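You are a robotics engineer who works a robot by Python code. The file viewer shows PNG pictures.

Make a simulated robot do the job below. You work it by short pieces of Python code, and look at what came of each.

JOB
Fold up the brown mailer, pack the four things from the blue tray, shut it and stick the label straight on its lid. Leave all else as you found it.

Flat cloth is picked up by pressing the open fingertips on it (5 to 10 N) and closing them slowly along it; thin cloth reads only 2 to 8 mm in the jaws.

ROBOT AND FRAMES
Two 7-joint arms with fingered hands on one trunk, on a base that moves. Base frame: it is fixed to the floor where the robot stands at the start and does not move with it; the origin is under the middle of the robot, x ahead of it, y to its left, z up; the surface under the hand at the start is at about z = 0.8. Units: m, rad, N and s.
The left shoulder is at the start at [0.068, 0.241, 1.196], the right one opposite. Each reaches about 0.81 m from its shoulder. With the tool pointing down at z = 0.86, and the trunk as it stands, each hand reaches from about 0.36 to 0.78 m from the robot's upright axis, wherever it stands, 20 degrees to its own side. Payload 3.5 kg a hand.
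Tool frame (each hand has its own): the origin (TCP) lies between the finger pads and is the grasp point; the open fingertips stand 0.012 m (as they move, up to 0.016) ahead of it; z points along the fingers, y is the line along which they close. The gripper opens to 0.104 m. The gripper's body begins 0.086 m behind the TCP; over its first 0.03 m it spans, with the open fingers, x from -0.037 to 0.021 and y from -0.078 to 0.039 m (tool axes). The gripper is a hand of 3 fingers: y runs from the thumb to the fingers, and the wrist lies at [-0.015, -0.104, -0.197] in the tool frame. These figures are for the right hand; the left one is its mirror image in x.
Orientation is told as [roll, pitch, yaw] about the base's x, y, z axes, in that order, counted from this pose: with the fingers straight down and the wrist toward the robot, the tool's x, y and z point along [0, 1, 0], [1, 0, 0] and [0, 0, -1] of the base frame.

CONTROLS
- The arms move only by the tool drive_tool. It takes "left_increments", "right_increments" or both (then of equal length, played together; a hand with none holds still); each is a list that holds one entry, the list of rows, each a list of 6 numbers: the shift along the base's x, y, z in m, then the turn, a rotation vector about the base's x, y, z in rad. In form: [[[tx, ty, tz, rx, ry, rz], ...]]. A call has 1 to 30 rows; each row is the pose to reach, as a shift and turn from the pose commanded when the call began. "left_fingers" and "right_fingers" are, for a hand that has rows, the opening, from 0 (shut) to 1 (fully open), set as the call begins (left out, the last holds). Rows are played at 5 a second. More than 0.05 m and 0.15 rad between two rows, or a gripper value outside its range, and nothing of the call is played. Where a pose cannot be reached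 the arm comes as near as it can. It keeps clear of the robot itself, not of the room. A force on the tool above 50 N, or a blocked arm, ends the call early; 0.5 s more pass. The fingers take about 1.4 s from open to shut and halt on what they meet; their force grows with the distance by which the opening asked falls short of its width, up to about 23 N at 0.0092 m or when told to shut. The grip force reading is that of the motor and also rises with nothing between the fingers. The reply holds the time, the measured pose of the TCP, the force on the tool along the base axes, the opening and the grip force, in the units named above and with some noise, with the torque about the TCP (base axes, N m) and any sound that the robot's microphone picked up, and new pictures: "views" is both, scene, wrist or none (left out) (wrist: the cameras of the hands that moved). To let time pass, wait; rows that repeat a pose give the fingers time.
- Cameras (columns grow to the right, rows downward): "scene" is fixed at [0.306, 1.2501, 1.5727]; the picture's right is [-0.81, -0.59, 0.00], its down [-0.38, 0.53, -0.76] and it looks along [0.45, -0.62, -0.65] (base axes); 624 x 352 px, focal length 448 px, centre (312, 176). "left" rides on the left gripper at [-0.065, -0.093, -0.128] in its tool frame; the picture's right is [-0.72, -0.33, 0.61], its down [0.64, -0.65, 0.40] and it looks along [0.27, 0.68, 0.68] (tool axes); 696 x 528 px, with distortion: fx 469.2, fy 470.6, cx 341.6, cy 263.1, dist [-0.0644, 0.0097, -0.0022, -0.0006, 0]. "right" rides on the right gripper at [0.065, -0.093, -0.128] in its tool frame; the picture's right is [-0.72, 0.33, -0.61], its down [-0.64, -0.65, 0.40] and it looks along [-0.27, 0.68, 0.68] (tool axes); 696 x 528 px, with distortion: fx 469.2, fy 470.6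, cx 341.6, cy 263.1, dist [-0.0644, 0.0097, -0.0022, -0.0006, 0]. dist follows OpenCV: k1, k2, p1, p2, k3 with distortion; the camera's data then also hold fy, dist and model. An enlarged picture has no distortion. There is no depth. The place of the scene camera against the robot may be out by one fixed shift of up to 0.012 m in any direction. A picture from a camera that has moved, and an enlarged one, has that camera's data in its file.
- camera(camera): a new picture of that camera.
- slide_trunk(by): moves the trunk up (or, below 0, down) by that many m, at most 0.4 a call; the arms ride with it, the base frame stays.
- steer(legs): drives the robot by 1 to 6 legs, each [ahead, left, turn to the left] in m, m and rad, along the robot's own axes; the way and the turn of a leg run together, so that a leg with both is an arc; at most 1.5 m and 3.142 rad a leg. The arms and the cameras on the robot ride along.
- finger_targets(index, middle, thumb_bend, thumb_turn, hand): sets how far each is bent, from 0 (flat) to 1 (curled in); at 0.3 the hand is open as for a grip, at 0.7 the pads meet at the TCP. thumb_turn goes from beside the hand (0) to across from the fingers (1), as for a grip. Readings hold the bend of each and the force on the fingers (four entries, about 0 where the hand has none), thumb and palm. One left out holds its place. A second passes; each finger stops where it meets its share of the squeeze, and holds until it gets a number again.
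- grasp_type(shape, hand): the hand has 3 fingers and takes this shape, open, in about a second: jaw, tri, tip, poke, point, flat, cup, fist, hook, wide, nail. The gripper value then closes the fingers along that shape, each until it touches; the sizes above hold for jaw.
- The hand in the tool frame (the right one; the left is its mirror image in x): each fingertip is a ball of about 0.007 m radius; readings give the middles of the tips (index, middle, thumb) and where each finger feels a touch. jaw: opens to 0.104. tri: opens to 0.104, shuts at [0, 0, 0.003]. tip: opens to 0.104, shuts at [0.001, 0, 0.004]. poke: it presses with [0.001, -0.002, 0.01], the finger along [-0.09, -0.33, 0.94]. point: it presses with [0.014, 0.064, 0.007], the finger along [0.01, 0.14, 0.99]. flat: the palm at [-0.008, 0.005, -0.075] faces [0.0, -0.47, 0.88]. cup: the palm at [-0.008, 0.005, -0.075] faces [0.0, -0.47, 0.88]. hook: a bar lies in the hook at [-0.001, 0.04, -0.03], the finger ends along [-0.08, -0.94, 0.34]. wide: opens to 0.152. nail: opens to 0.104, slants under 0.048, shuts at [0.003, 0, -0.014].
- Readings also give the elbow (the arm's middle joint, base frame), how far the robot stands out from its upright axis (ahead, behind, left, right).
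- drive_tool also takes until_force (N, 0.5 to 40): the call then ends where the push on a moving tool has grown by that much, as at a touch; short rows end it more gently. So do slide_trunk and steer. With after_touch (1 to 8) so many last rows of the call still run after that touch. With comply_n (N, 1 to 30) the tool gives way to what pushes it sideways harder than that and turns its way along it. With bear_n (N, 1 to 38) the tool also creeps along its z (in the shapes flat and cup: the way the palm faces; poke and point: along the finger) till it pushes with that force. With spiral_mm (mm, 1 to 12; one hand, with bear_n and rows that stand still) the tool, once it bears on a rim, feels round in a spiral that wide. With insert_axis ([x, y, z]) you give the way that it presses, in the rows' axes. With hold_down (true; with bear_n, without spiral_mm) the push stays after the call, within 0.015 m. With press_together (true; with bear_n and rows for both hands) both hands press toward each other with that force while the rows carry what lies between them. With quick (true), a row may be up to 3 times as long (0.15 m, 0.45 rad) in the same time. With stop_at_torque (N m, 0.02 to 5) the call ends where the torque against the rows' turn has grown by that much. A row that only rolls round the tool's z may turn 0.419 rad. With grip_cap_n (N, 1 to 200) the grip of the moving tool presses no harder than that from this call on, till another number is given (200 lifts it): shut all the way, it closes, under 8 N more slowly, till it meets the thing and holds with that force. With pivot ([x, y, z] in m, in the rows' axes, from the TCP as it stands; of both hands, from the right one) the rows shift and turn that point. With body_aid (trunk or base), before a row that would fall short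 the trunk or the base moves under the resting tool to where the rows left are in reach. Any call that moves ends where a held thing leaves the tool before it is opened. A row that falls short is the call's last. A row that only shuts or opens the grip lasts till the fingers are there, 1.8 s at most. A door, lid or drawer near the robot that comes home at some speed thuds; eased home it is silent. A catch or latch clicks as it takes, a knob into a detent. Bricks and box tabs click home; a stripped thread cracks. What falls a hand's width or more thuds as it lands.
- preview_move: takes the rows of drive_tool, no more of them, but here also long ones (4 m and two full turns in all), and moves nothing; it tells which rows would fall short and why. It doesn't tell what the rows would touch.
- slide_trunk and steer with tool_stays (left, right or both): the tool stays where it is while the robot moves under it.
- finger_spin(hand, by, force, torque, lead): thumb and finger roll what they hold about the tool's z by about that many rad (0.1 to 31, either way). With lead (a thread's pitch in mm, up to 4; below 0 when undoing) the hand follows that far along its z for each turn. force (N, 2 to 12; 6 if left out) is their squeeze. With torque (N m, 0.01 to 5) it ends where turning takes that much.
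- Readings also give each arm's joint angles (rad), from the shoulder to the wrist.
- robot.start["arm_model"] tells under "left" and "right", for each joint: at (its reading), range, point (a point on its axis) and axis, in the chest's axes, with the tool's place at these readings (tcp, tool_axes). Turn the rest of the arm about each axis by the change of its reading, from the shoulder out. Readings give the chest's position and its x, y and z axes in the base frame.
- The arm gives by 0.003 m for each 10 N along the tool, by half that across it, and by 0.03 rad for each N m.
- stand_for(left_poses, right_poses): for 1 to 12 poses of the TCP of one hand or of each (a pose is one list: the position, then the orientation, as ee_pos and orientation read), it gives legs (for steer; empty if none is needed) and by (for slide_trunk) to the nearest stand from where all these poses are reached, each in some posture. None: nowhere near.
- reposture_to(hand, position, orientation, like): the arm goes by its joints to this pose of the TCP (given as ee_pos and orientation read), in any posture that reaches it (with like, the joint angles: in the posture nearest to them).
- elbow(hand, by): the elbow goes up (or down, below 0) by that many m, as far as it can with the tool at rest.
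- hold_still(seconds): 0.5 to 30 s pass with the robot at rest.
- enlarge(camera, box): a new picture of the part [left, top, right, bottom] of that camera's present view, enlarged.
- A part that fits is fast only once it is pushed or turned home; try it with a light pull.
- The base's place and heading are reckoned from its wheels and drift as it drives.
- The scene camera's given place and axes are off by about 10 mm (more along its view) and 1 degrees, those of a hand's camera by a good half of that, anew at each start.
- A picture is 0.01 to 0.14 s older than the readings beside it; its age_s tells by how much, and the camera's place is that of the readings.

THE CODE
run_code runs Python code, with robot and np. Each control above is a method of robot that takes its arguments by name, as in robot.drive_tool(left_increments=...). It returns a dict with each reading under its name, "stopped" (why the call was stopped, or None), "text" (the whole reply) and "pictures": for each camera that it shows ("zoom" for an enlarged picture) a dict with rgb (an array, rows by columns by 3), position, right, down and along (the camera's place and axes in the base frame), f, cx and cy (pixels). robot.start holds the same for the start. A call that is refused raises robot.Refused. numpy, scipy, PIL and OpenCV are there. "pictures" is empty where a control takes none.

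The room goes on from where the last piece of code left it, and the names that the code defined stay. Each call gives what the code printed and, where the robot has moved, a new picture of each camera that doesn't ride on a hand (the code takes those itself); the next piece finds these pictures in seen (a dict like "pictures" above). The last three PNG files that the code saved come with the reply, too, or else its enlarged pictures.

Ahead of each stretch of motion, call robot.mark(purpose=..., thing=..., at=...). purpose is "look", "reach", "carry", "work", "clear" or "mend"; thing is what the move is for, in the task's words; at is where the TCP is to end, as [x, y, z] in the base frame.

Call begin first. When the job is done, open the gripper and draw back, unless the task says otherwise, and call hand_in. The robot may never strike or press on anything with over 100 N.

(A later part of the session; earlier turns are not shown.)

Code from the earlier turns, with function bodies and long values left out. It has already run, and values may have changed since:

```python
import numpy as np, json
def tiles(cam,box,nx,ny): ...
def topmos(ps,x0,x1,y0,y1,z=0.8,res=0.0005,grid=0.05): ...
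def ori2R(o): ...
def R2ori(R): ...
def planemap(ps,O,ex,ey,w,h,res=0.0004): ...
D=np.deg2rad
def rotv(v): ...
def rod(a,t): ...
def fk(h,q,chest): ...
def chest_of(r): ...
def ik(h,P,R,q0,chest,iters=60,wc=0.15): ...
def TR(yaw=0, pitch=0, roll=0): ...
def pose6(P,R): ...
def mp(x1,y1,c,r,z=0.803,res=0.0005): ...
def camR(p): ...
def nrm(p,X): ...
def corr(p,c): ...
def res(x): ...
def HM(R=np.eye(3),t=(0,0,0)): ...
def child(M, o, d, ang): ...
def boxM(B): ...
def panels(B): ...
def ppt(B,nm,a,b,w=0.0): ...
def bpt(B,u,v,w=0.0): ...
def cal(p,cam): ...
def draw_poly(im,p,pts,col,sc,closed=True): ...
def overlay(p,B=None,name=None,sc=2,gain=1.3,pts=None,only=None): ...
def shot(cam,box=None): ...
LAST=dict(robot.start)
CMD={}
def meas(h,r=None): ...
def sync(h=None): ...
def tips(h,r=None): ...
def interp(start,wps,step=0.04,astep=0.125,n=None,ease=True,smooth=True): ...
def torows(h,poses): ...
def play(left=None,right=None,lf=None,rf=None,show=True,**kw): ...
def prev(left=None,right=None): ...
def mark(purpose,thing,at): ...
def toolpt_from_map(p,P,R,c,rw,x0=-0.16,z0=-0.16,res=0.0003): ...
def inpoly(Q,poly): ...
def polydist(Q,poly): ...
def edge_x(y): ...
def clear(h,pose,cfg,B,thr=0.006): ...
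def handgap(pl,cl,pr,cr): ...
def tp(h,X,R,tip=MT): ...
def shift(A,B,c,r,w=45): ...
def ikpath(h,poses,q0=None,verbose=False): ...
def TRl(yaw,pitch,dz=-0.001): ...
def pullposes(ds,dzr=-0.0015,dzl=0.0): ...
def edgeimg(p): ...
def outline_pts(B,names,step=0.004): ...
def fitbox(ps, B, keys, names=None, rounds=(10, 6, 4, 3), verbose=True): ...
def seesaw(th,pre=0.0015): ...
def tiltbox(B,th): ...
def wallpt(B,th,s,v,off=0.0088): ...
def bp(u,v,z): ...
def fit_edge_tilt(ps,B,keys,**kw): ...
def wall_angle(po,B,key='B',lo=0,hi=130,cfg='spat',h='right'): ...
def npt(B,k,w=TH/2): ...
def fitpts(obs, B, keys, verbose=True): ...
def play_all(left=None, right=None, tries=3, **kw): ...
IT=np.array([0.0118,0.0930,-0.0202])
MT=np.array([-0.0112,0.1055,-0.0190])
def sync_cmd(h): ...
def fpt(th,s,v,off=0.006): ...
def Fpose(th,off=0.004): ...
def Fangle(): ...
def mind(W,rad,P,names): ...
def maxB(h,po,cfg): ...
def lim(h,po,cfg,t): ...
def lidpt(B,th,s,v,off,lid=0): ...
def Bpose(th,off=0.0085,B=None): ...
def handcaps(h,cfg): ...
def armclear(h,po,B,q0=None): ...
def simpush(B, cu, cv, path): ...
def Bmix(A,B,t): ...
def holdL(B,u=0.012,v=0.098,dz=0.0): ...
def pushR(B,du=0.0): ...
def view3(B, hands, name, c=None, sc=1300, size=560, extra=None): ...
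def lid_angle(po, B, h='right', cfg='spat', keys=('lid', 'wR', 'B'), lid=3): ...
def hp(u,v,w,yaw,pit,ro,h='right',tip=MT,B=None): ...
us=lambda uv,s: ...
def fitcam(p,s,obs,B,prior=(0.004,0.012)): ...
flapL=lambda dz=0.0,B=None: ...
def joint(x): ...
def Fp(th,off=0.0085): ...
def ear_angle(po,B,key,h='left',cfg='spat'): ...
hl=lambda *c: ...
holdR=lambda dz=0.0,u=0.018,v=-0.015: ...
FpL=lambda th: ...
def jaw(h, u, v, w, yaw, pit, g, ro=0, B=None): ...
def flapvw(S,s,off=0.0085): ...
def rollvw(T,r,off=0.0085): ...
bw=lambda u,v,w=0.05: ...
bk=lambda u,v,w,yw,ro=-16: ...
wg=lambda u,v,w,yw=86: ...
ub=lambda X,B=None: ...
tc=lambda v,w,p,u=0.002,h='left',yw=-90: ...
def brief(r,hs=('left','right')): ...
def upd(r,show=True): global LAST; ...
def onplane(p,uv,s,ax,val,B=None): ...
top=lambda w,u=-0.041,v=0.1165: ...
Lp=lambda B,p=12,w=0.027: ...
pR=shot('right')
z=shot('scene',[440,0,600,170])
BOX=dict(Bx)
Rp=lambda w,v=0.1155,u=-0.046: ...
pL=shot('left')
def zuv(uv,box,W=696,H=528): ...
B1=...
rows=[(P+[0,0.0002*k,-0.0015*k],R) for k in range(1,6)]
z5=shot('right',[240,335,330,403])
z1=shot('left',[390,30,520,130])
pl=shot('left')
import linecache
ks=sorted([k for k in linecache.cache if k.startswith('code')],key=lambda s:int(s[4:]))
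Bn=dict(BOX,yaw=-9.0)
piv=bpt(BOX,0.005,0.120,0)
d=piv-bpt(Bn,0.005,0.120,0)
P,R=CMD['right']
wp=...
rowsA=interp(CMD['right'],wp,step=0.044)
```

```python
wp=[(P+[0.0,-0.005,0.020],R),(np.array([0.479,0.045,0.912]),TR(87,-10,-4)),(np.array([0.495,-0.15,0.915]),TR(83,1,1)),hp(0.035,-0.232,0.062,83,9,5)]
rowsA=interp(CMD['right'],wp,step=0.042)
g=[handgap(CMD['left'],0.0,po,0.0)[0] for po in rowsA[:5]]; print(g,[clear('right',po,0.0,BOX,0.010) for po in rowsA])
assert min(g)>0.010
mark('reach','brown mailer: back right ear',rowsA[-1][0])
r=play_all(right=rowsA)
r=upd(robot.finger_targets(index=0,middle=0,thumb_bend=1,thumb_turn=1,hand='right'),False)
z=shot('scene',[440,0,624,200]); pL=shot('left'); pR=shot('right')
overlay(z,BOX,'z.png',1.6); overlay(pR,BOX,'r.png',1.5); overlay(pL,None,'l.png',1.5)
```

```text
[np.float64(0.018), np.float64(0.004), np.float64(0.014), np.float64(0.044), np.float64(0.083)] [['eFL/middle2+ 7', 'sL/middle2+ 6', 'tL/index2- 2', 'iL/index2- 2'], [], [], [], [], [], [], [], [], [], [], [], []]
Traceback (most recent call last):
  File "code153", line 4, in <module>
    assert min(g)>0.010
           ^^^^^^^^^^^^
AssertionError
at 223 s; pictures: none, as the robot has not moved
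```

```python
for dx in (0,-0.008,-0.016):
    print(dx,[handgap(CMD['left'],0.0,(P+[dx,dy,0.022],R),0.0)[0] for dy in (-0.005,-0.02,-0.035,-0.05,-0.065,-0.08,-0.1)])
print(handgap(CMD['left'],0.0,(P+[0,-0.04,0.022],R),0.0))
```

```text
0 [np.float64(0.018), np.float64(0.014), np.float64(0.012), np.float64(0.01), np.float64(0.009), np.float64(0.014), np.float64(0.027)]
-0.008 [np.float64(0.026), np.float64(0.022), np.float64(0.019), np.float64(0.017), np.float64(0.017), np.float64(0.021), np.float64(0.032)]
-0.016 [np.float64(0.033), np.float64(0.029), np.float64(0.027), np.float64(0.025), np.float64(0.025), np.float64(0.029), np.float64(0.038)]
(np.float64(0.011), 'palm', 'middle1')
at 223 s; pictures: none, as the robot has not moved
```

```python
wp=[(P+[-0.004,-0.005,0.021],R),(P+[-0.012,-0.05,0.028],R),(np.array([0.485,-0.15,0.915]),TR(83,0,1)),hp(0.035,-0.232,0.062,83,9,5)]
rowsA=interp(CMD['right'],wp,step=0.042)
g=[handgap(CMD['left'],0.0,po,0.0)[0] for po in rowsA[:5]]; print(g,[clear('right',po,0.0,BOX,0.010) for po in rowsA])
assert min(g)>0.010
mark('reach','brown mailer: back right ear',rowsA[-1][0])
r=play_all(right=rowsA)
r=upd(robot.finger_targets(index=0,middle=0,thumb_bend=1,thumb_turn=1,hand='right'),False)
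z=shot('scene',[440,0,624,200]); pL=shot('left'); pR=shot('right')
overlay(z,BOX,'z.png',1.6); overlay(pR,BOX,'r.png',1.5); overlay(pL,None,'l.png',1.5)
```

```text
[np.float64(0.022), np.float64(0.021), np.float64(0.026), np.float64(0.052), np.float64(0.088)] [['eFL/middle2+ 7', 'sL/middle2+ 6', 'tL/index2- 2', 'iL/index2- 2'], [], [], [], [], [], [], [], [], [], [], [], []]
t 226.1 stopped: None []
  extra: ['left_touch: [[-0.0057, 0.0038, 0.0035], [0.0092, 0.0026, 0.0041], [-0.0017, -0.0065, 0.0034]]']
  left [0.5293, 0.0964, 0.827] [ -0.1   0.1 -98.5] F [-0.5, 0.4, 0.2] T [-0.05, 0.02, -0.01] w 0.0067 g 7.5 ff [3.1, 2.8, 0.0, 0.0, 5.9, 0.0]
  right [0.5095, -0.3524, 0.8277] [ 5.1 -9.  80.2] F [0.0, 0.4, -0.3] T [-0.01, -0.01, -0.04] w 0.0 g 23.1 ff [0.1, 0.0, 0.1, 0.1, 0.0, 0.1]
at 227 s; pictures: scene, z.png, r.png, l.png
```

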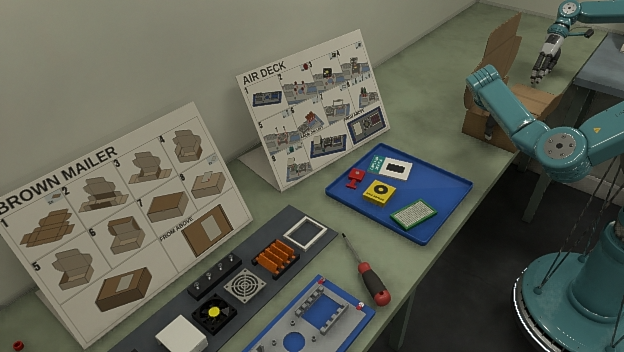

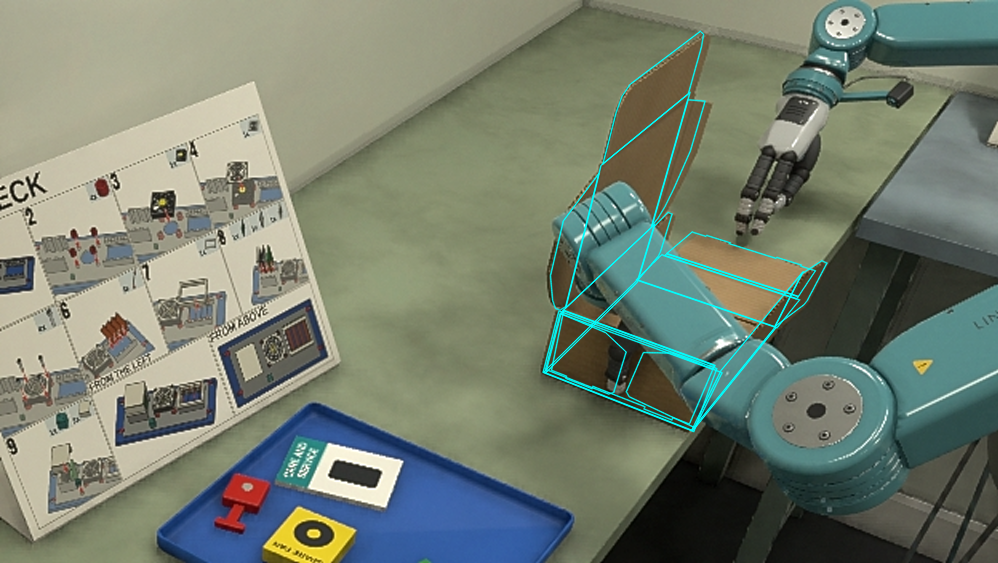

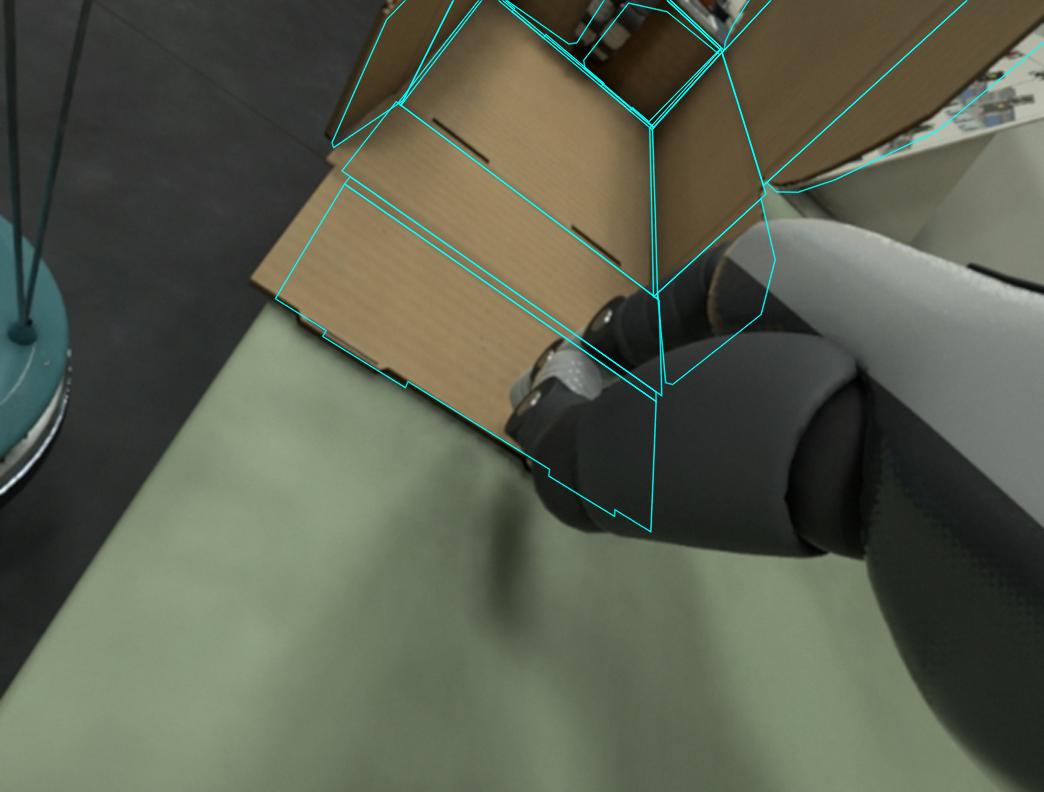

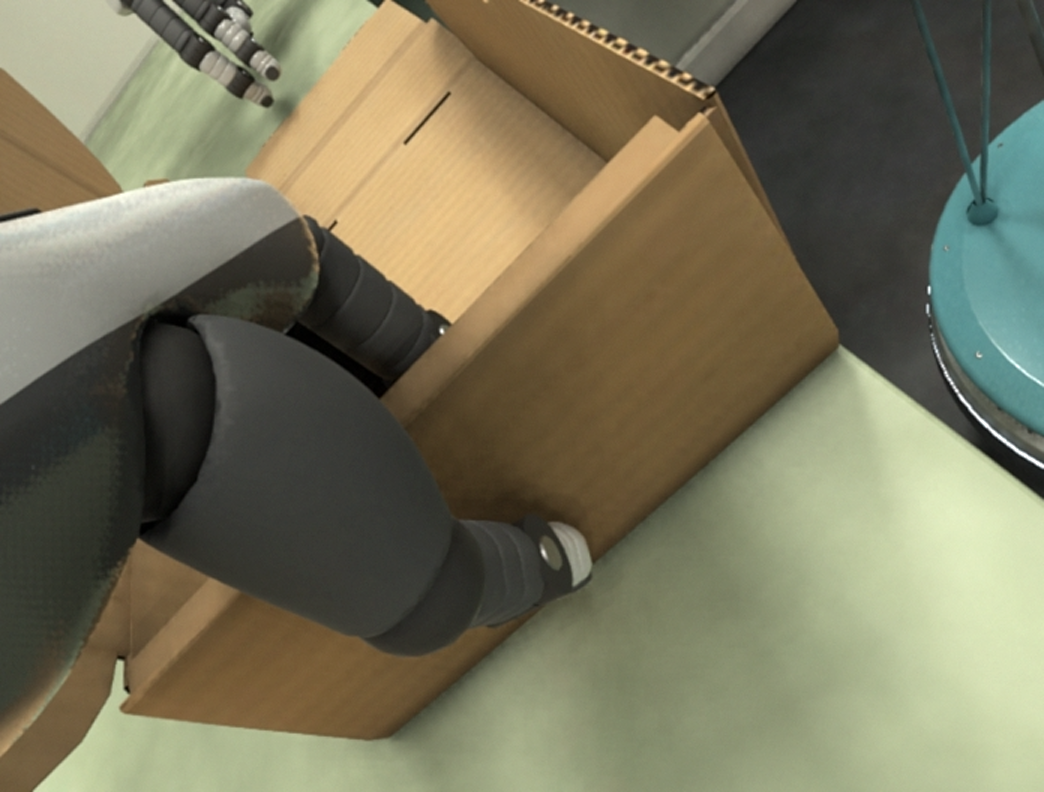

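```python
Bx=fitpts([(pR,1.5,{'sFR':(461,141),'sBR':(596,246),'iRf':(251,277),'cBL':(652,128)}),(pL,1.5,{'sFR':(427,118),'sLf':(703,112),'cFL':(838,343),'cBL':(385,738),'sLb':(123,708),'FtL':(714,92)}),(z,1.6,{'wR1':(712,103),'iRb':(706,232)})],BOX,['x','y','yaw','F','sL','lid'])
overlay(pR,Bx,'r.png',1.5); overlay(pL,Bx,'l.png',1.5)
z=shot('scene',[480,0,600,130]); overlay(z,Bx,'z.png',2)
print([np.round(ub(t,Bx),4) for t in tips('left')],[np.round(ub(t,Bx),4) for t in tips('right')])
```

```text
{'x': 0.5169, 'y': -0.0216, 'yaw': -4.5473, 'F': 85.0974, 'sL': 89.7467, 'lid': -0.2096}
  res {'sFR': 0.8, 'sBR': 0.6, 'iRf': 0.5, 'cBL': 1.1, 'sLf': 0.6, 'cFL': 0.9, 'sLb': 0.3, 'FtL': 1.5, 'wR1': 1.2, 'iRb': 8.3}
[array([-0.0033,  0.1096,  0.0213]), array([0.0123, 0.1101, 0.0212]), array([0.0029, 0.1293, 0.0228])] [array([ 0.0153, -0.2804,  0.0296]), array([ 0.0331, -0.2844,  0.0238]), array([ 0.0112, -0.3014,  0.056 ])]
at 227 s; pictures: r.png, l.png, z.png
```

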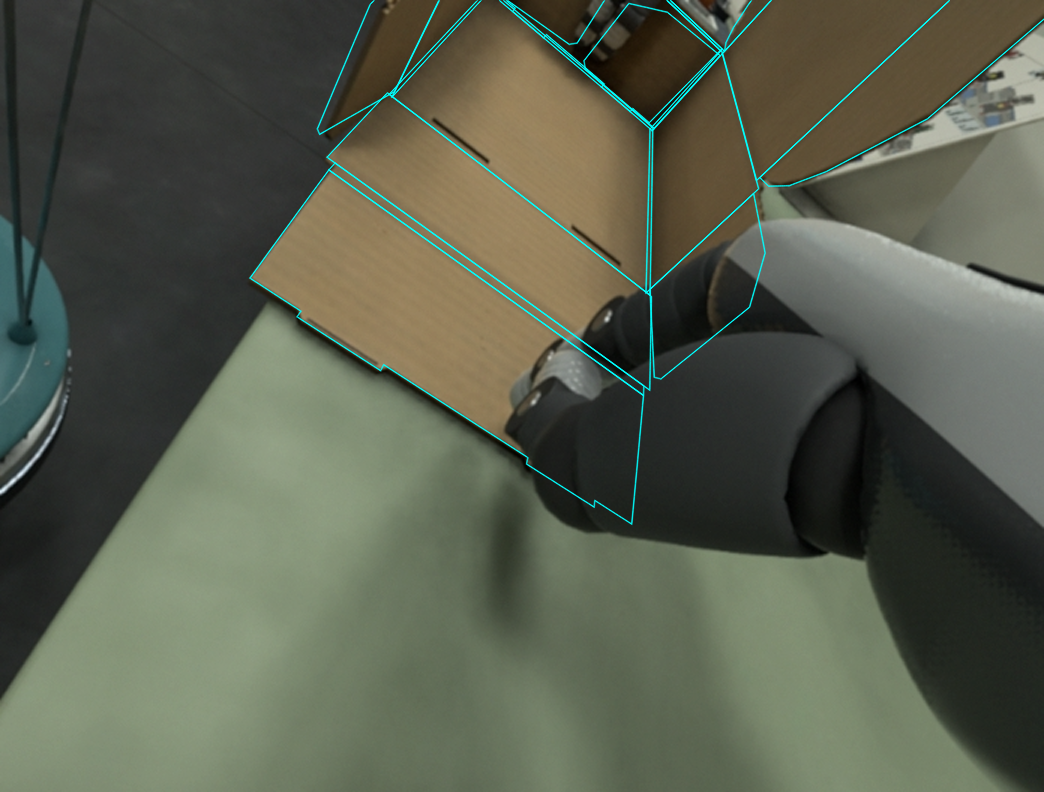

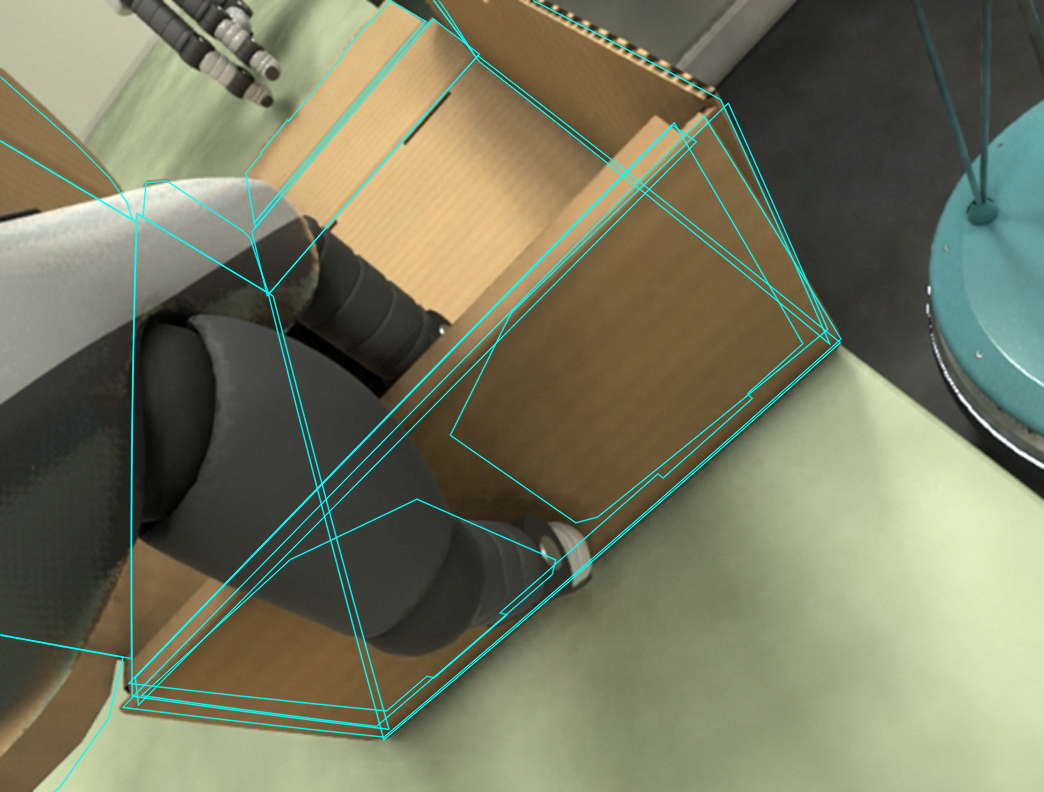

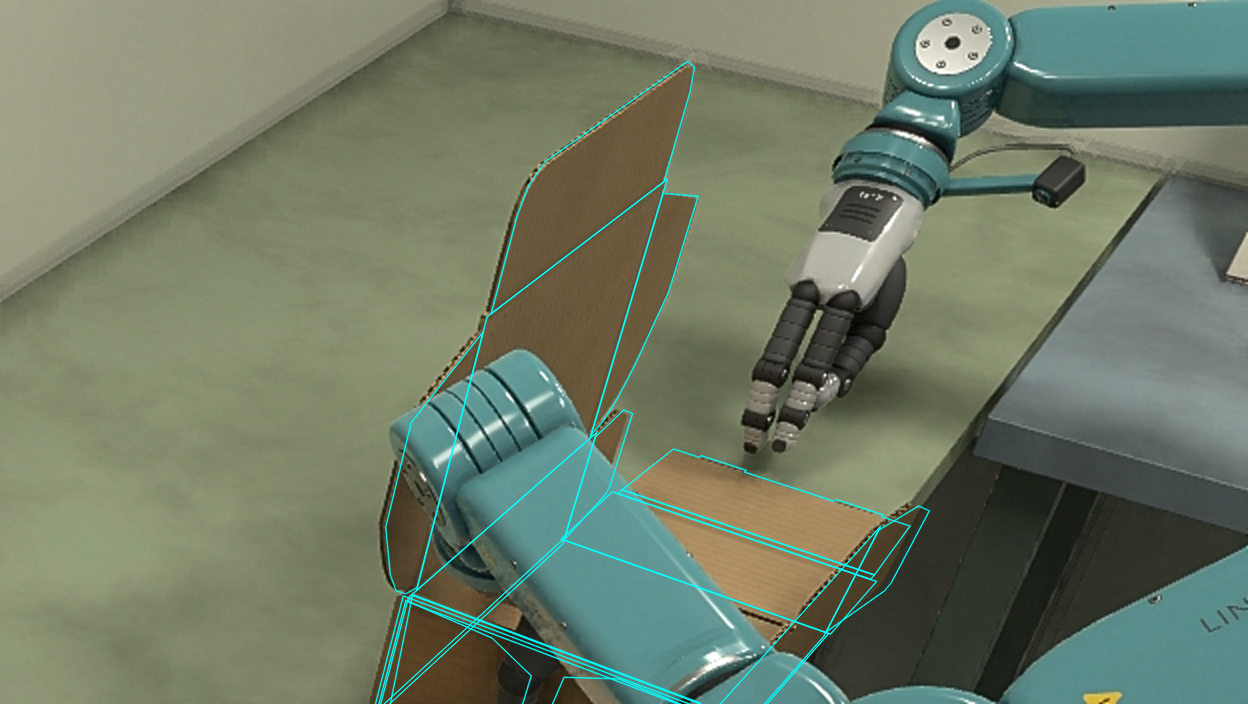

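```python
BOX.update(Bx); BOX['eFR']=-3
rr=robot.camera(camera='right'); print([ (k,rr[k]) for k in rr if k not in('pictures','text')][:20]); print(LAST['right_bend'],LAST['right_fingertips'],LAST['right_shape'])
print(robot.preview_move(right_increments=[[[0,0,0,0,0,0]]])['text'])
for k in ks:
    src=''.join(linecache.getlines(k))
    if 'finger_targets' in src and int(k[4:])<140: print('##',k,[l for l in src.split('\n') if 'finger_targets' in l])
```

```text
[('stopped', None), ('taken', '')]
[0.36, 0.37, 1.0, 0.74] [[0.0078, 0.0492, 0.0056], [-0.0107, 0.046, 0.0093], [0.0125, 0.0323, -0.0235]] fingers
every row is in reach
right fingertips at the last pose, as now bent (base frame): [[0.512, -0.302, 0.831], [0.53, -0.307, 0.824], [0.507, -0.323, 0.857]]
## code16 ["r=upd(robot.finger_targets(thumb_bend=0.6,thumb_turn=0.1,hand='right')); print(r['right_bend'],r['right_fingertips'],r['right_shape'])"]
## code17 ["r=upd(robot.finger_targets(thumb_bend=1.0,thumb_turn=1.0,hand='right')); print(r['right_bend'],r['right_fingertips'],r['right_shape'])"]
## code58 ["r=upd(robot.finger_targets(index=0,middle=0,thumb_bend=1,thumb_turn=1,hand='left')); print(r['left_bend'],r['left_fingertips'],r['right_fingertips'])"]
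at 227 s; pictures: scene
```

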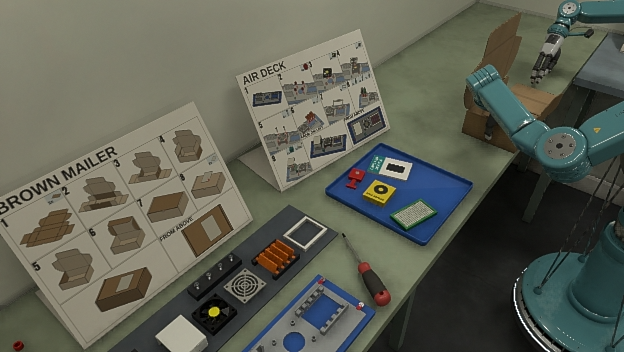

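```python
r=upd(robot.finger_targets(index=0,middle=0,hand='right'),False); print(r['t'],r['right_bend'],r['right_fingertips'],r['right_finger forces'])
```

```text
228.6 [0.19, 0.02, 1.0, 0.39] [[0.009, 0.0724, -0.0035], [-0.0111, 0.1039, -0.0179], [0.0259, 0.0343, -0.0312]] [0.0, 0.0, 0.1, 0.0, 0.0, 0.0]
at 229 s; pictures: scene
```

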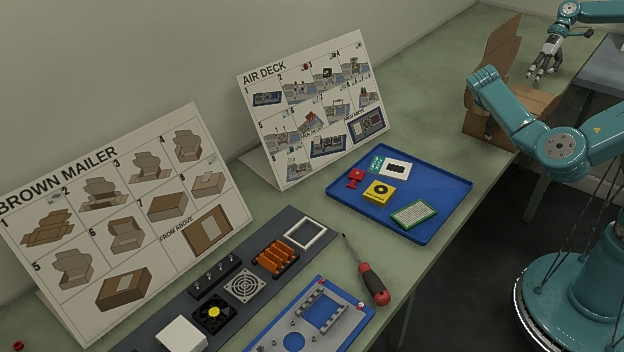

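```python
wp1=[hp(0.092,-0.226,0.042,84,11,5),hp(0.122,-0.205,0.031,86,12,4),hp(0.121,-0.160,0.028,87,12,4)]
rows1=interp(CMD['right'],wp1,step=0.034)
print([clear('right',po,'spat',BOX,0.010) for po in rows1],ikpath('right',rows1))
mark('reach','brown mailer: back right ear',rows1[-1][0])
r=play_all(right=rows1,show=False); print(r['right_bend'],r['right_fingertips'])
assert r['stopped'] is None and r['right_bend'][0]<0.06
wp2=[hp(0.105,-0.158,0.028,86,12,4),hp(0.072,-0.157,0.028,83,12,4)]
rows2=interp(CMD['right'],wp2,step=0.012)
mark('work','brown mailer: swing its right flap over the bench edge',rows2[-1][0])
r=play_all(right=rows2)
z=shot('scene',[480,0,600,130]); pL=shot('left'); pR=shot('right')
Bn=dict(BOX,yaw=-9.0,eBR=12); d=bpt(BOX,0.005,0.120,0)-bpt(Bn,0.005,0.120,0); Bn['x']+=d[0]; Bn['y']+=d[1]
overlay(z,Bn,'z.png',1.6); overlay(pR,Bn,'r.png',1.5); overlay(pL,Bn,'l.png',1.5)
```

```text
[[], [], [], ['eBR/index2- 6'], ['eBR/index1- 4']] ('err 0.0000 margin 0.62 elbow z 1.030', array([ 0.93,  0.65, -0.81,  0.91,  1.85, -1.33, -1.54]))
[0.04, 0.0, 1.0, 0.26] [[0.0109, 0.0913, -0.0176], [-0.0109, 0.1053, -0.0195], [0.0339, 0.0378, -0.043]]
t 231.8 stopped: None []
  extra: ['left_touch: [[-0.0051, 0.0024, 0.0039], [0.0118, 0.0028, 0.0027], [-0.0007, -0.007, 0.0031]]']
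  left [0.5291, 0.0963, 0.8268] [ -0.1  -0.1 -98.7] F [-0.1, -0.2, 0.1] T [0.01, -0.02, -0.11] w 0.0063 g 7.2 ff [1.9, 4.3, 0.0, 0.0, 6.1, 0.0]
  right [0.5467, -0.2797, 0.7901] [  4.  -11.7  78.3] F [0.9, 0.1, -0.7] T [0.02, 0.02, -0.02] w 0.0525 g 0.4 ff [0.3, 0.1, 0.1, 0.0, 0.2, 0.0]
at 232 s; pictures: scene, z.png, r.png, l.png
```

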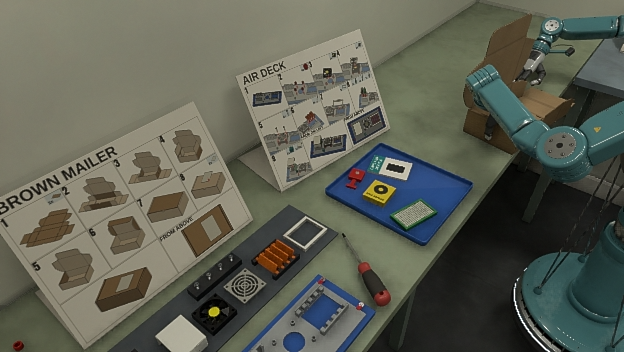

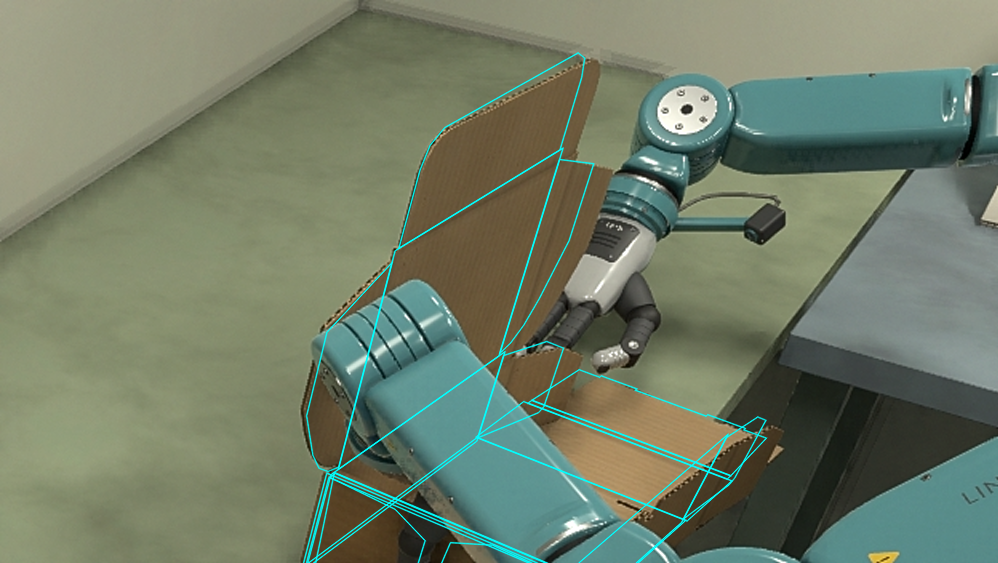

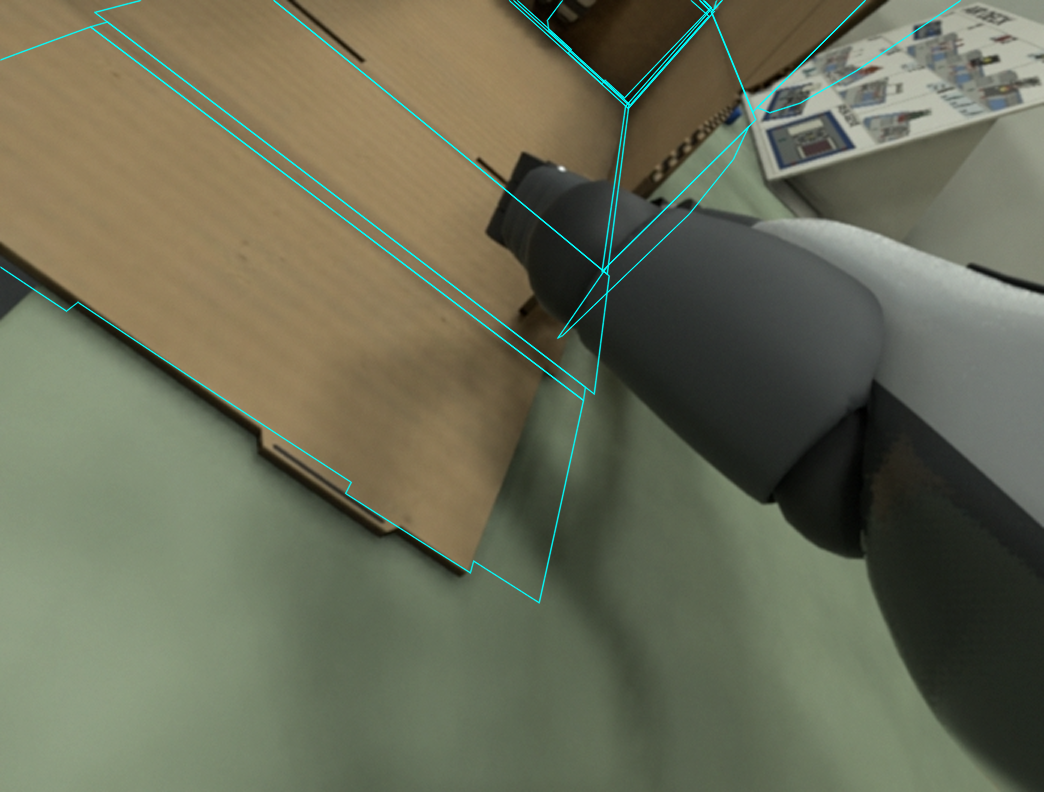

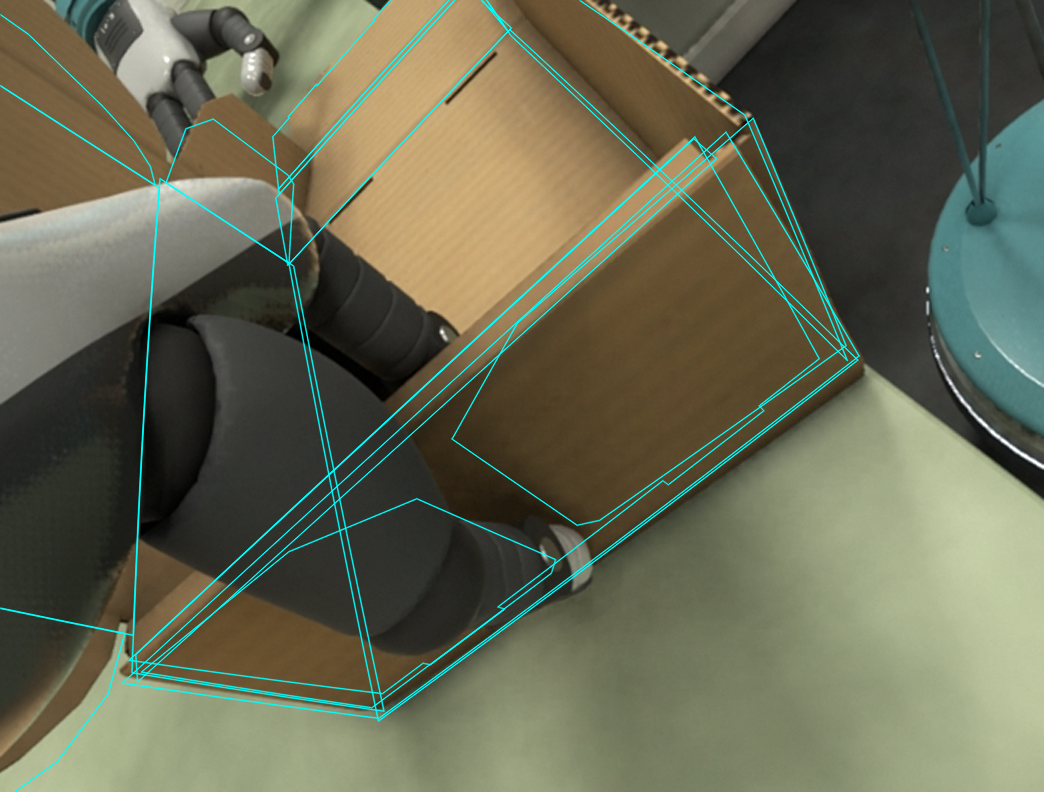

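```python
Bx=fitpts([(pR,1.5,{'iRb':(467,570)}),(pL,1.5,{'sFR':(471,78),'sLf':(738,140),'cFL':(862,370),'cBL':(375,708),'sLb':(121,672),'FtL':(748,120)}),(z,1.6,{'wR1':(613,170),'iRb':(598,375),'iRf':(784,449)})],Bn,['x','y','yaw','F','lid'])
overlay(pR,Bx,'r.png',1.5); overlay(z,Bx,'z.png',1.6)
print([np.round(ub(t,Bx),4) for t in tips('left')],[np.round(ub(t,Bx),4) for t in tips('right')])
for u,v in ((-0.08,0.123),(-0.08,-0.123),(0.08,-0.123),(-0.058,-0.257),(-0.03,-0.257),(0,0)):
    X=bpt(Bx,u,v,0); print(u,v,np.round(X,3),round(X[0]-edge_x(X[1]),3))
```

```text
{'x': 0.5032, 'y': -0.0187, 'yaw': -11.286, 'F': 85.6191, 'lid': 0.6201}
  res {'iRb': 0.8, 'sFR': 1.3, 'sLf': 0.5, 'cFL': 0.7, 'cBL': 0.1, 'sLb': 0.3, 'FtL': 1.6, 'wR1': 1.4, 'iRf': 1.6}
[array([-0.0028,  0.1094,  0.0221]), array([0.0154, 0.1104, 0.0231]), array([0.0017, 0.1314, 0.0233])] [array([ 0.0849, -0.1549,  0.0395]), array([ 0.1067, -0.1482,  0.0287]), array([ 0.0593, -0.2173,  0.0476])]
-0.08 0.123 [0.449 0.118 0.801] -0.004
-0.08 -0.123 [ 0.401 -0.124  0.801] -0.042
0.08 -0.123 [ 0.558 -0.155  0.801] 0.116
-0.058 -0.257 [ 0.396 -0.259  0.801] -0.04
-0.03 -0.257 [ 0.423 -0.265  0.801] -0.013
0 0 [ 0.503 -0.019  0.801] 0.056
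at 232 s; pictures: r.png, z.png
```

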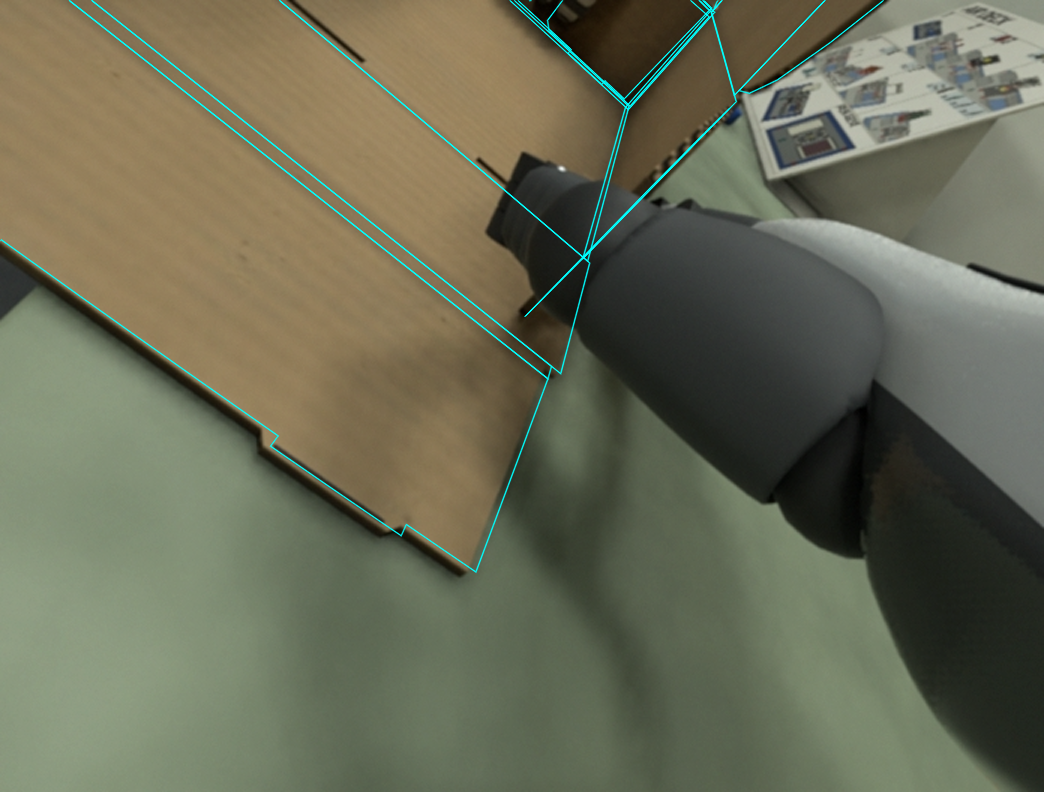

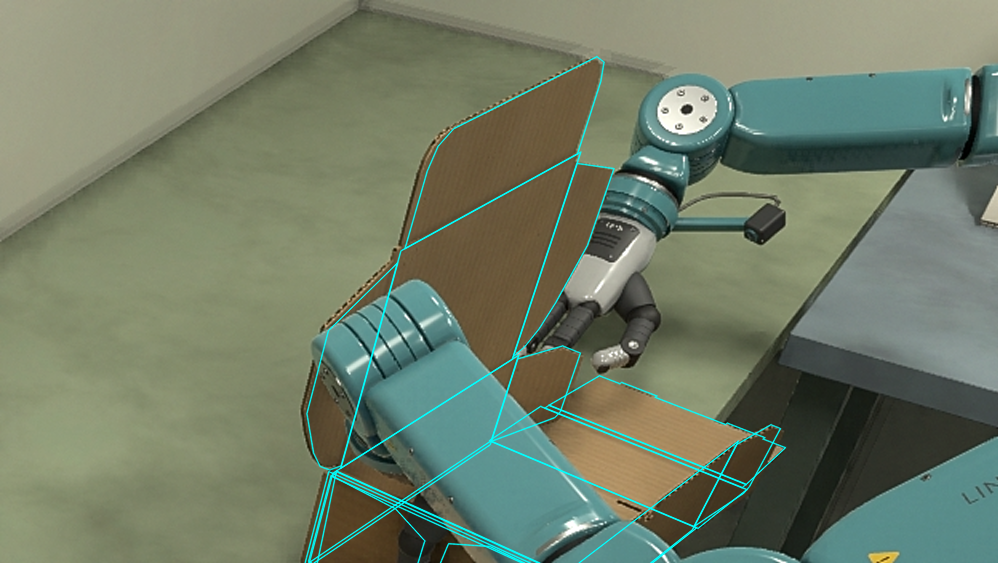

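```python
BOX.update(Bx)
def holdL(dz=0.0,u=0.006,v=0.112,pit=-4,B=None):
    B=B or BOX; R=TR(-90+B['yaw'],pit,0); tipz=(R@[0,0.059,0.0035])[2]; return (bpt(B,u,v,0.0095-tipz+dz),R)
print(np.round(ub(CMD['left'][0]),4),np.round(ub(holdL()[0]),4))
rows=[CMD['left']]+interp(CMD['left'],[holdL(0.003)],n=6)
mark('work','brown mailer: hold its floor down',holdL()[0])
r=play_all(left=rows,lf=1.0,grip_cap_n=200)
print([np.round(ub(t),4) for t in tips('left')])
if r['stopped'] is None:
    r=play(left=[holdL(0.0)]*6,bear_n=18,hold_down=True,insert_axis=[0,0,-1]); print(sync_cmd('left'))
    print([np.round(ub(t),4) for t in tips('left')])
z=shot('scene',[480,0,600,130]); pL=shot('left'); pR=shot('right')
overlay(z,BOX,'z.png',1.6); overlay(pR,BOX,'r.png',1.5); overlay(pL,BOX,'l.png',1.5)
```

```text
[0.0036 0.1178 0.0265] [0.006  0.112  0.0171]
t 238.7 stopped: None []
  left [0.5301, 0.0903, 0.8205] [   0.2    4.1 -101.2] F [0.4, -0.3, -0.5] T [0.0, 0.03, -0.02] w 0.0951 g 0.1 ff [0.0, 0.1, 0.0, 0.0, 0.0, 0.1]
  right [0.5468, -0.2796, 0.7901] [  4.  -11.6  78.4] F [0.5, -0.3, -0.1] T [0.01, 0.02, -0.03] w 0.0503 g 0.1 ff [0.1, 0.0, 0.0, 0.1, 0.0, 0.0]
[array([-0.0005,  0.0545,  0.0122]), array([0.0166, 0.053 , 0.0112]), array([0.0052, 0.1704, 0.0231])]
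t 240.5 stopped: None [('left_mean force', [-0.55, 3.69, 16.26]), ('right_mean force', [0.24, -0.08, -0.03])]
  extra: ['left_still pressing with: 18', 'left_touch: [-, [0.0067, 0.0602, 0.0108], -]']
  left [0.5321, 0.0889, 0.8163] [   0.9    2.  -101.1] F [-0.7, 5.2, 18.8] T [-1.05, 0.13, -0.06] w 0.0941 g 0.1 ff [0.0, 18.7, 0.0, 0.0, 0.1, 0.1]
  right [0.5444, -0.2779, 0.789] [  4.  -11.7  78.4] F [1.1, 0.2, 0.0] T [-0.01, 0.0, -0.03] w 0.0503 g 0.3 ff [0.2, 0.0, 0.1, 0.0, 0.0, 0.0]
[-0.0015  0.0018 -0.0096]
[array([0.0018, 0.0533, 0.01  ]), array([0.0181, 0.0534, 0.0101]), array([0.0074, 0.1695, 0.0168])]
at 241 s; pictures: scene, z.png, r.png, l.png
```

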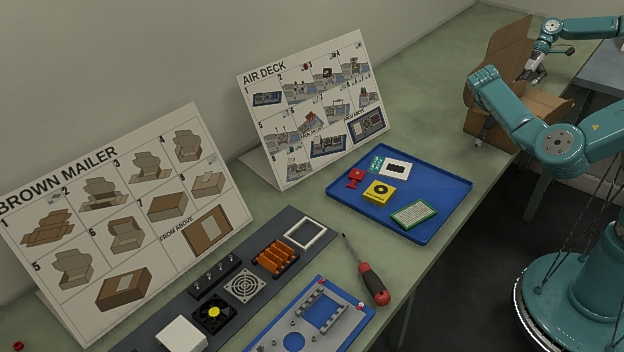

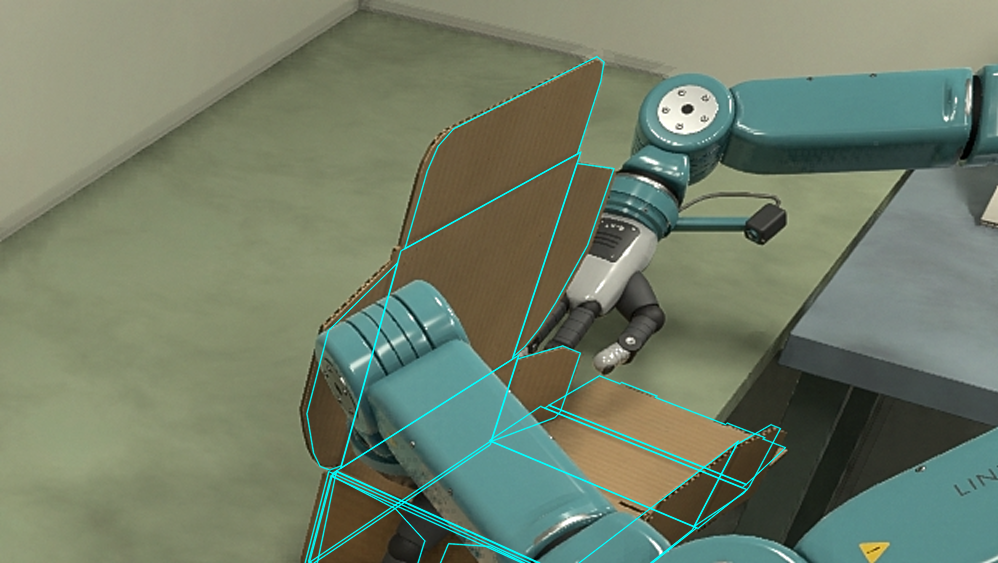

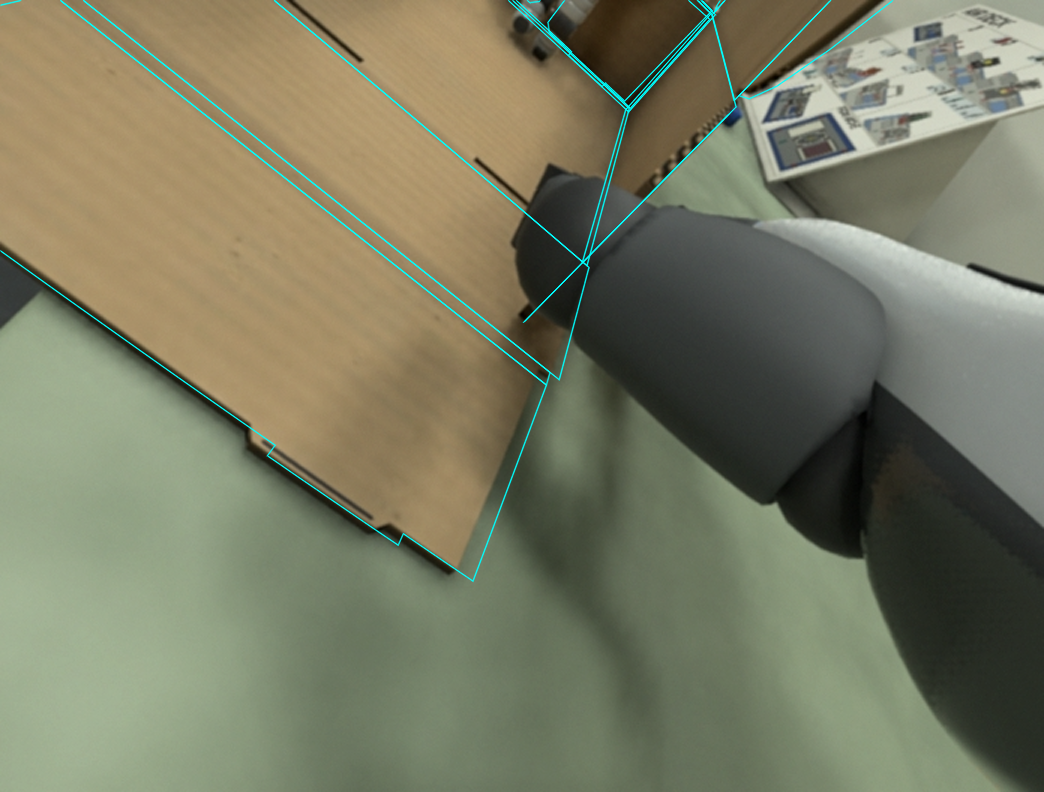

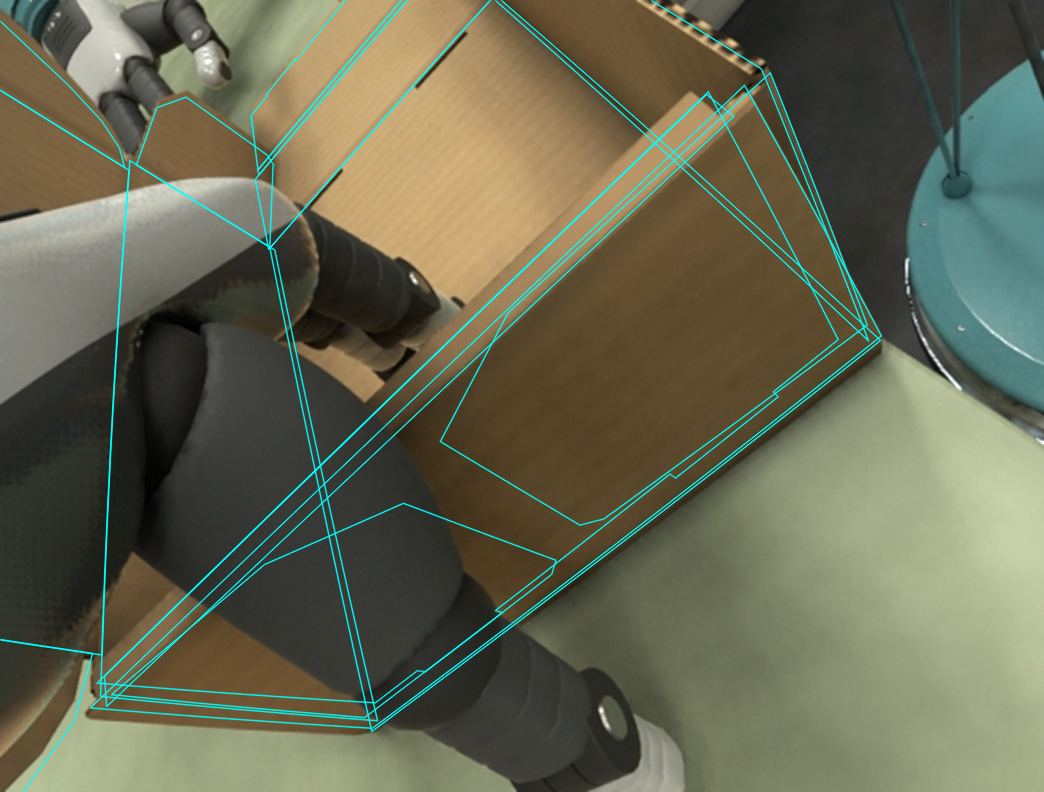

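```python
BOX.update(x=0.5022,yaw=-11.7)
from scipy.optimize import brentq
def pgap(h,pose,cfg,B,k):
    nm,X,rad=handcaps(h,cfg); W=X@pose[1].T+pose[0]; M,poly=panels(B)[k]
    d=polydist((W-M[:3,3])@M[:3,:3],poly)-rad; i=d.argmin(); return d[i],nm[i]
def earpose(side,th,r,w,yaw,pit=12,ro=4):
    # side=+1 back, -1 front; first touch of the stretched fingers on the right ear at angle th
    t=D(th); u0=0.0785 if side>0 else -0.0785-w/np.tan(D(BOX['F']))
    H=np.array([side*0+u0,-0.1208]); d=np.array([-side*np.sin(t),-np.cos(t)]); n=np.array([side*np.cos(t),-np.sin(t)])
    k='eBR' if side>0 else 'eFR'; B=dict(BOX); B[k]=th
    tip=(IT*(1-a)+MT*a) if (a:=0.5) else MT
    f=lambda o: hp(*(H+r*d+o*n),w,yaw,pit,ro,'right',tip)
    o=0.06
    while pgap('right',f(o),'spat',B,k)[0]>0.0013 and o>-0.02: o-=0.0005
    return f(o),pgap('right',f(o),'spat',B,k)[1],B
planB=[(25,0.036,88),(45,0.04,87),(65,0.042,85),(85,0.043,83),(105,0.043,81),(125,0.042,79),(143,0.040,77),(160,0.040,76)]
wpB=[]
for th,r_,yw in planB:
    po,n_,B=earpose(1,th,r_,0.034,yw); wpB.append(po)
    print(th,n_,np.round(ub(po[0]+po[1]@MT),4),np.round(ub(po[0]+po[1]@IT),4),clear('right',po,'spat',B,0.008),handgap(meas('left'),1.0,po,'spat')[0])
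print(ikpath('right',wpB),np.round([ub(t) for t in tips('right')],4))
```

```text
25 index2 [ 0.0922 -0.1555  0.0339] [ 0.0689 -0.1675  0.0341] ['eBR/index2- 1'] 0.2
45 index2 [ 0.0722 -0.1535  0.0339] [ 0.0487 -0.1651  0.0341] ['eBR/index2- 1'] 0.192
65 middle2 [ 0.0568 -0.1427  0.0339] [ 0.0329 -0.1535  0.0341] ['eBR/middle2- 1'] 0.178
85 middle2 [ 0.049  -0.1335  0.0339] [ 0.0248 -0.1435  0.0341] ['eBR/middle2- 1'] 0.168
105 middle2 [ 0.0449 -0.1216  0.0339] [ 0.0203 -0.1306  0.0341] ['eBR/middle2- 1'] 0.155
125 middle2 [ 0.0454 -0.1086  0.0339] [ 0.0205 -0.1168  0.0341] ['eBR/middle2- 1'] 0.143
143 middle2 [ 0.0506 -0.0975  0.0339] [ 0.0255 -0.1049  0.0341] ['eBR/middle2- 1'] 0.133
160 middle2 [ 0.0577 -0.0869  0.0339] [ 0.0324 -0.0938  0.0341] ['eBR/middle2- 1'] 0.124
('err 0.0000 margin 0.64 elbow z 1.024', array([ 0.5 ,  0.95, -0.84,  1.87,  1.47, -0.7 , -0.69])) [[ 0.0831 -0.1574  0.0306]
 [ 0.1059 -0.1459  0.0277]
 [ 0.0568 -0.2143  0.0455]]
at 241 s; pictures: none, as the robot has not moved
```

```python
sync('right')
rows=interp(CMD['right'],wpB,step=0.016)
mark('work','brown mailer: fold the back right ear in',rows[-1][0])
r=play_all(right=rows+[rows[-1]])
pL=shot('left'); pR=shot('right'); overlay(pR,dict(BOX,eBR=160),'r0.png',1.5,only=['eBR','B','base'])
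print(np.round([ub(t) for t in tips('right')],4))
if r['stopped'] is None:
    wp=[hp(0.042,-0.105,0.034,79,12,4),hp(0.026,-0.15,0.034,82,12,3),hp(0.0,-0.20,0.034,82,12,2)]
    rows=interp(CMD['right'],wp,step=0.03)
    mark('reach','brown mailer: front right ear',rows[-1][0]); r=play_all(right=rows)
    pL=shot('left'); pR=shot('right'); Bx=dict(BOX,eBR=90)
    overlay(pR,Bx,'r.png',1.5,only=['eBR','B','base','F','eFR']); overlay(pL,Bx,'l.png',1.5,only=['eBR','B','base','F','eFR'])
```

```text
t 244.3 stopped: None []
  extra: ['left_still pressing with: 18', 'left_touch: [-, [0.0081, 0.0652, 0.0116], -]', 'right_touch: [-, [-0.0189, 0.1095, -0.0132], -]']
  left [0.5325, 0.0884, 0.816] [   0.9    1.8 -100.8] F [1.9, 2.5, 17.1] T [-1.07, 0.11, 0.1] w 0.0955 g 0.1 ff [0.0, 16.9, 0.1, 0.0, 0.0, 0.0]
  right [0.4882, -0.2004, 0.7947] [  4.  -12.   64.2] F [-1.0, -0.5, 0.0] T [0.04, -0.01, 0.08] w 0.0502 g 0.4 ff [0.0, 0.9, 0.0, 0.0, 0.0, 0.1]
[[ 0.0357 -0.0923  0.0376]
 [ 0.061  -0.0915  0.0264]
 [-0.0053 -0.1419  0.0514]]
t 246.1 stopped: None []
  extra: ['left_still pressing with: 18', 'left_touch: [-, [0.0065, 0.0629, 0.0111], -]']
  left [0.5325, 0.0857, 0.8158] [   1.     1.5 -101. ] F [0.4, -2.2, 17.6] T [-1.14, 0.05, 0.07] w 0.0955 g 0.1 ff [0.1, 18.1, 0.0, 0.1, 0.0, 0.1]
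  right [0.419, -0.3052, 0.7934] [  1.7 -12.2  70.3] F [-0.1, 1.0, -0.5] T [0.02, -0.01, -0.01] w 0.0505 g 0.0 ff [0.0, 0.1, 0.0, 0.1, 0.1, 0.0]
at 246 s; pictures: scene, r0.png, r.png, l.png
```

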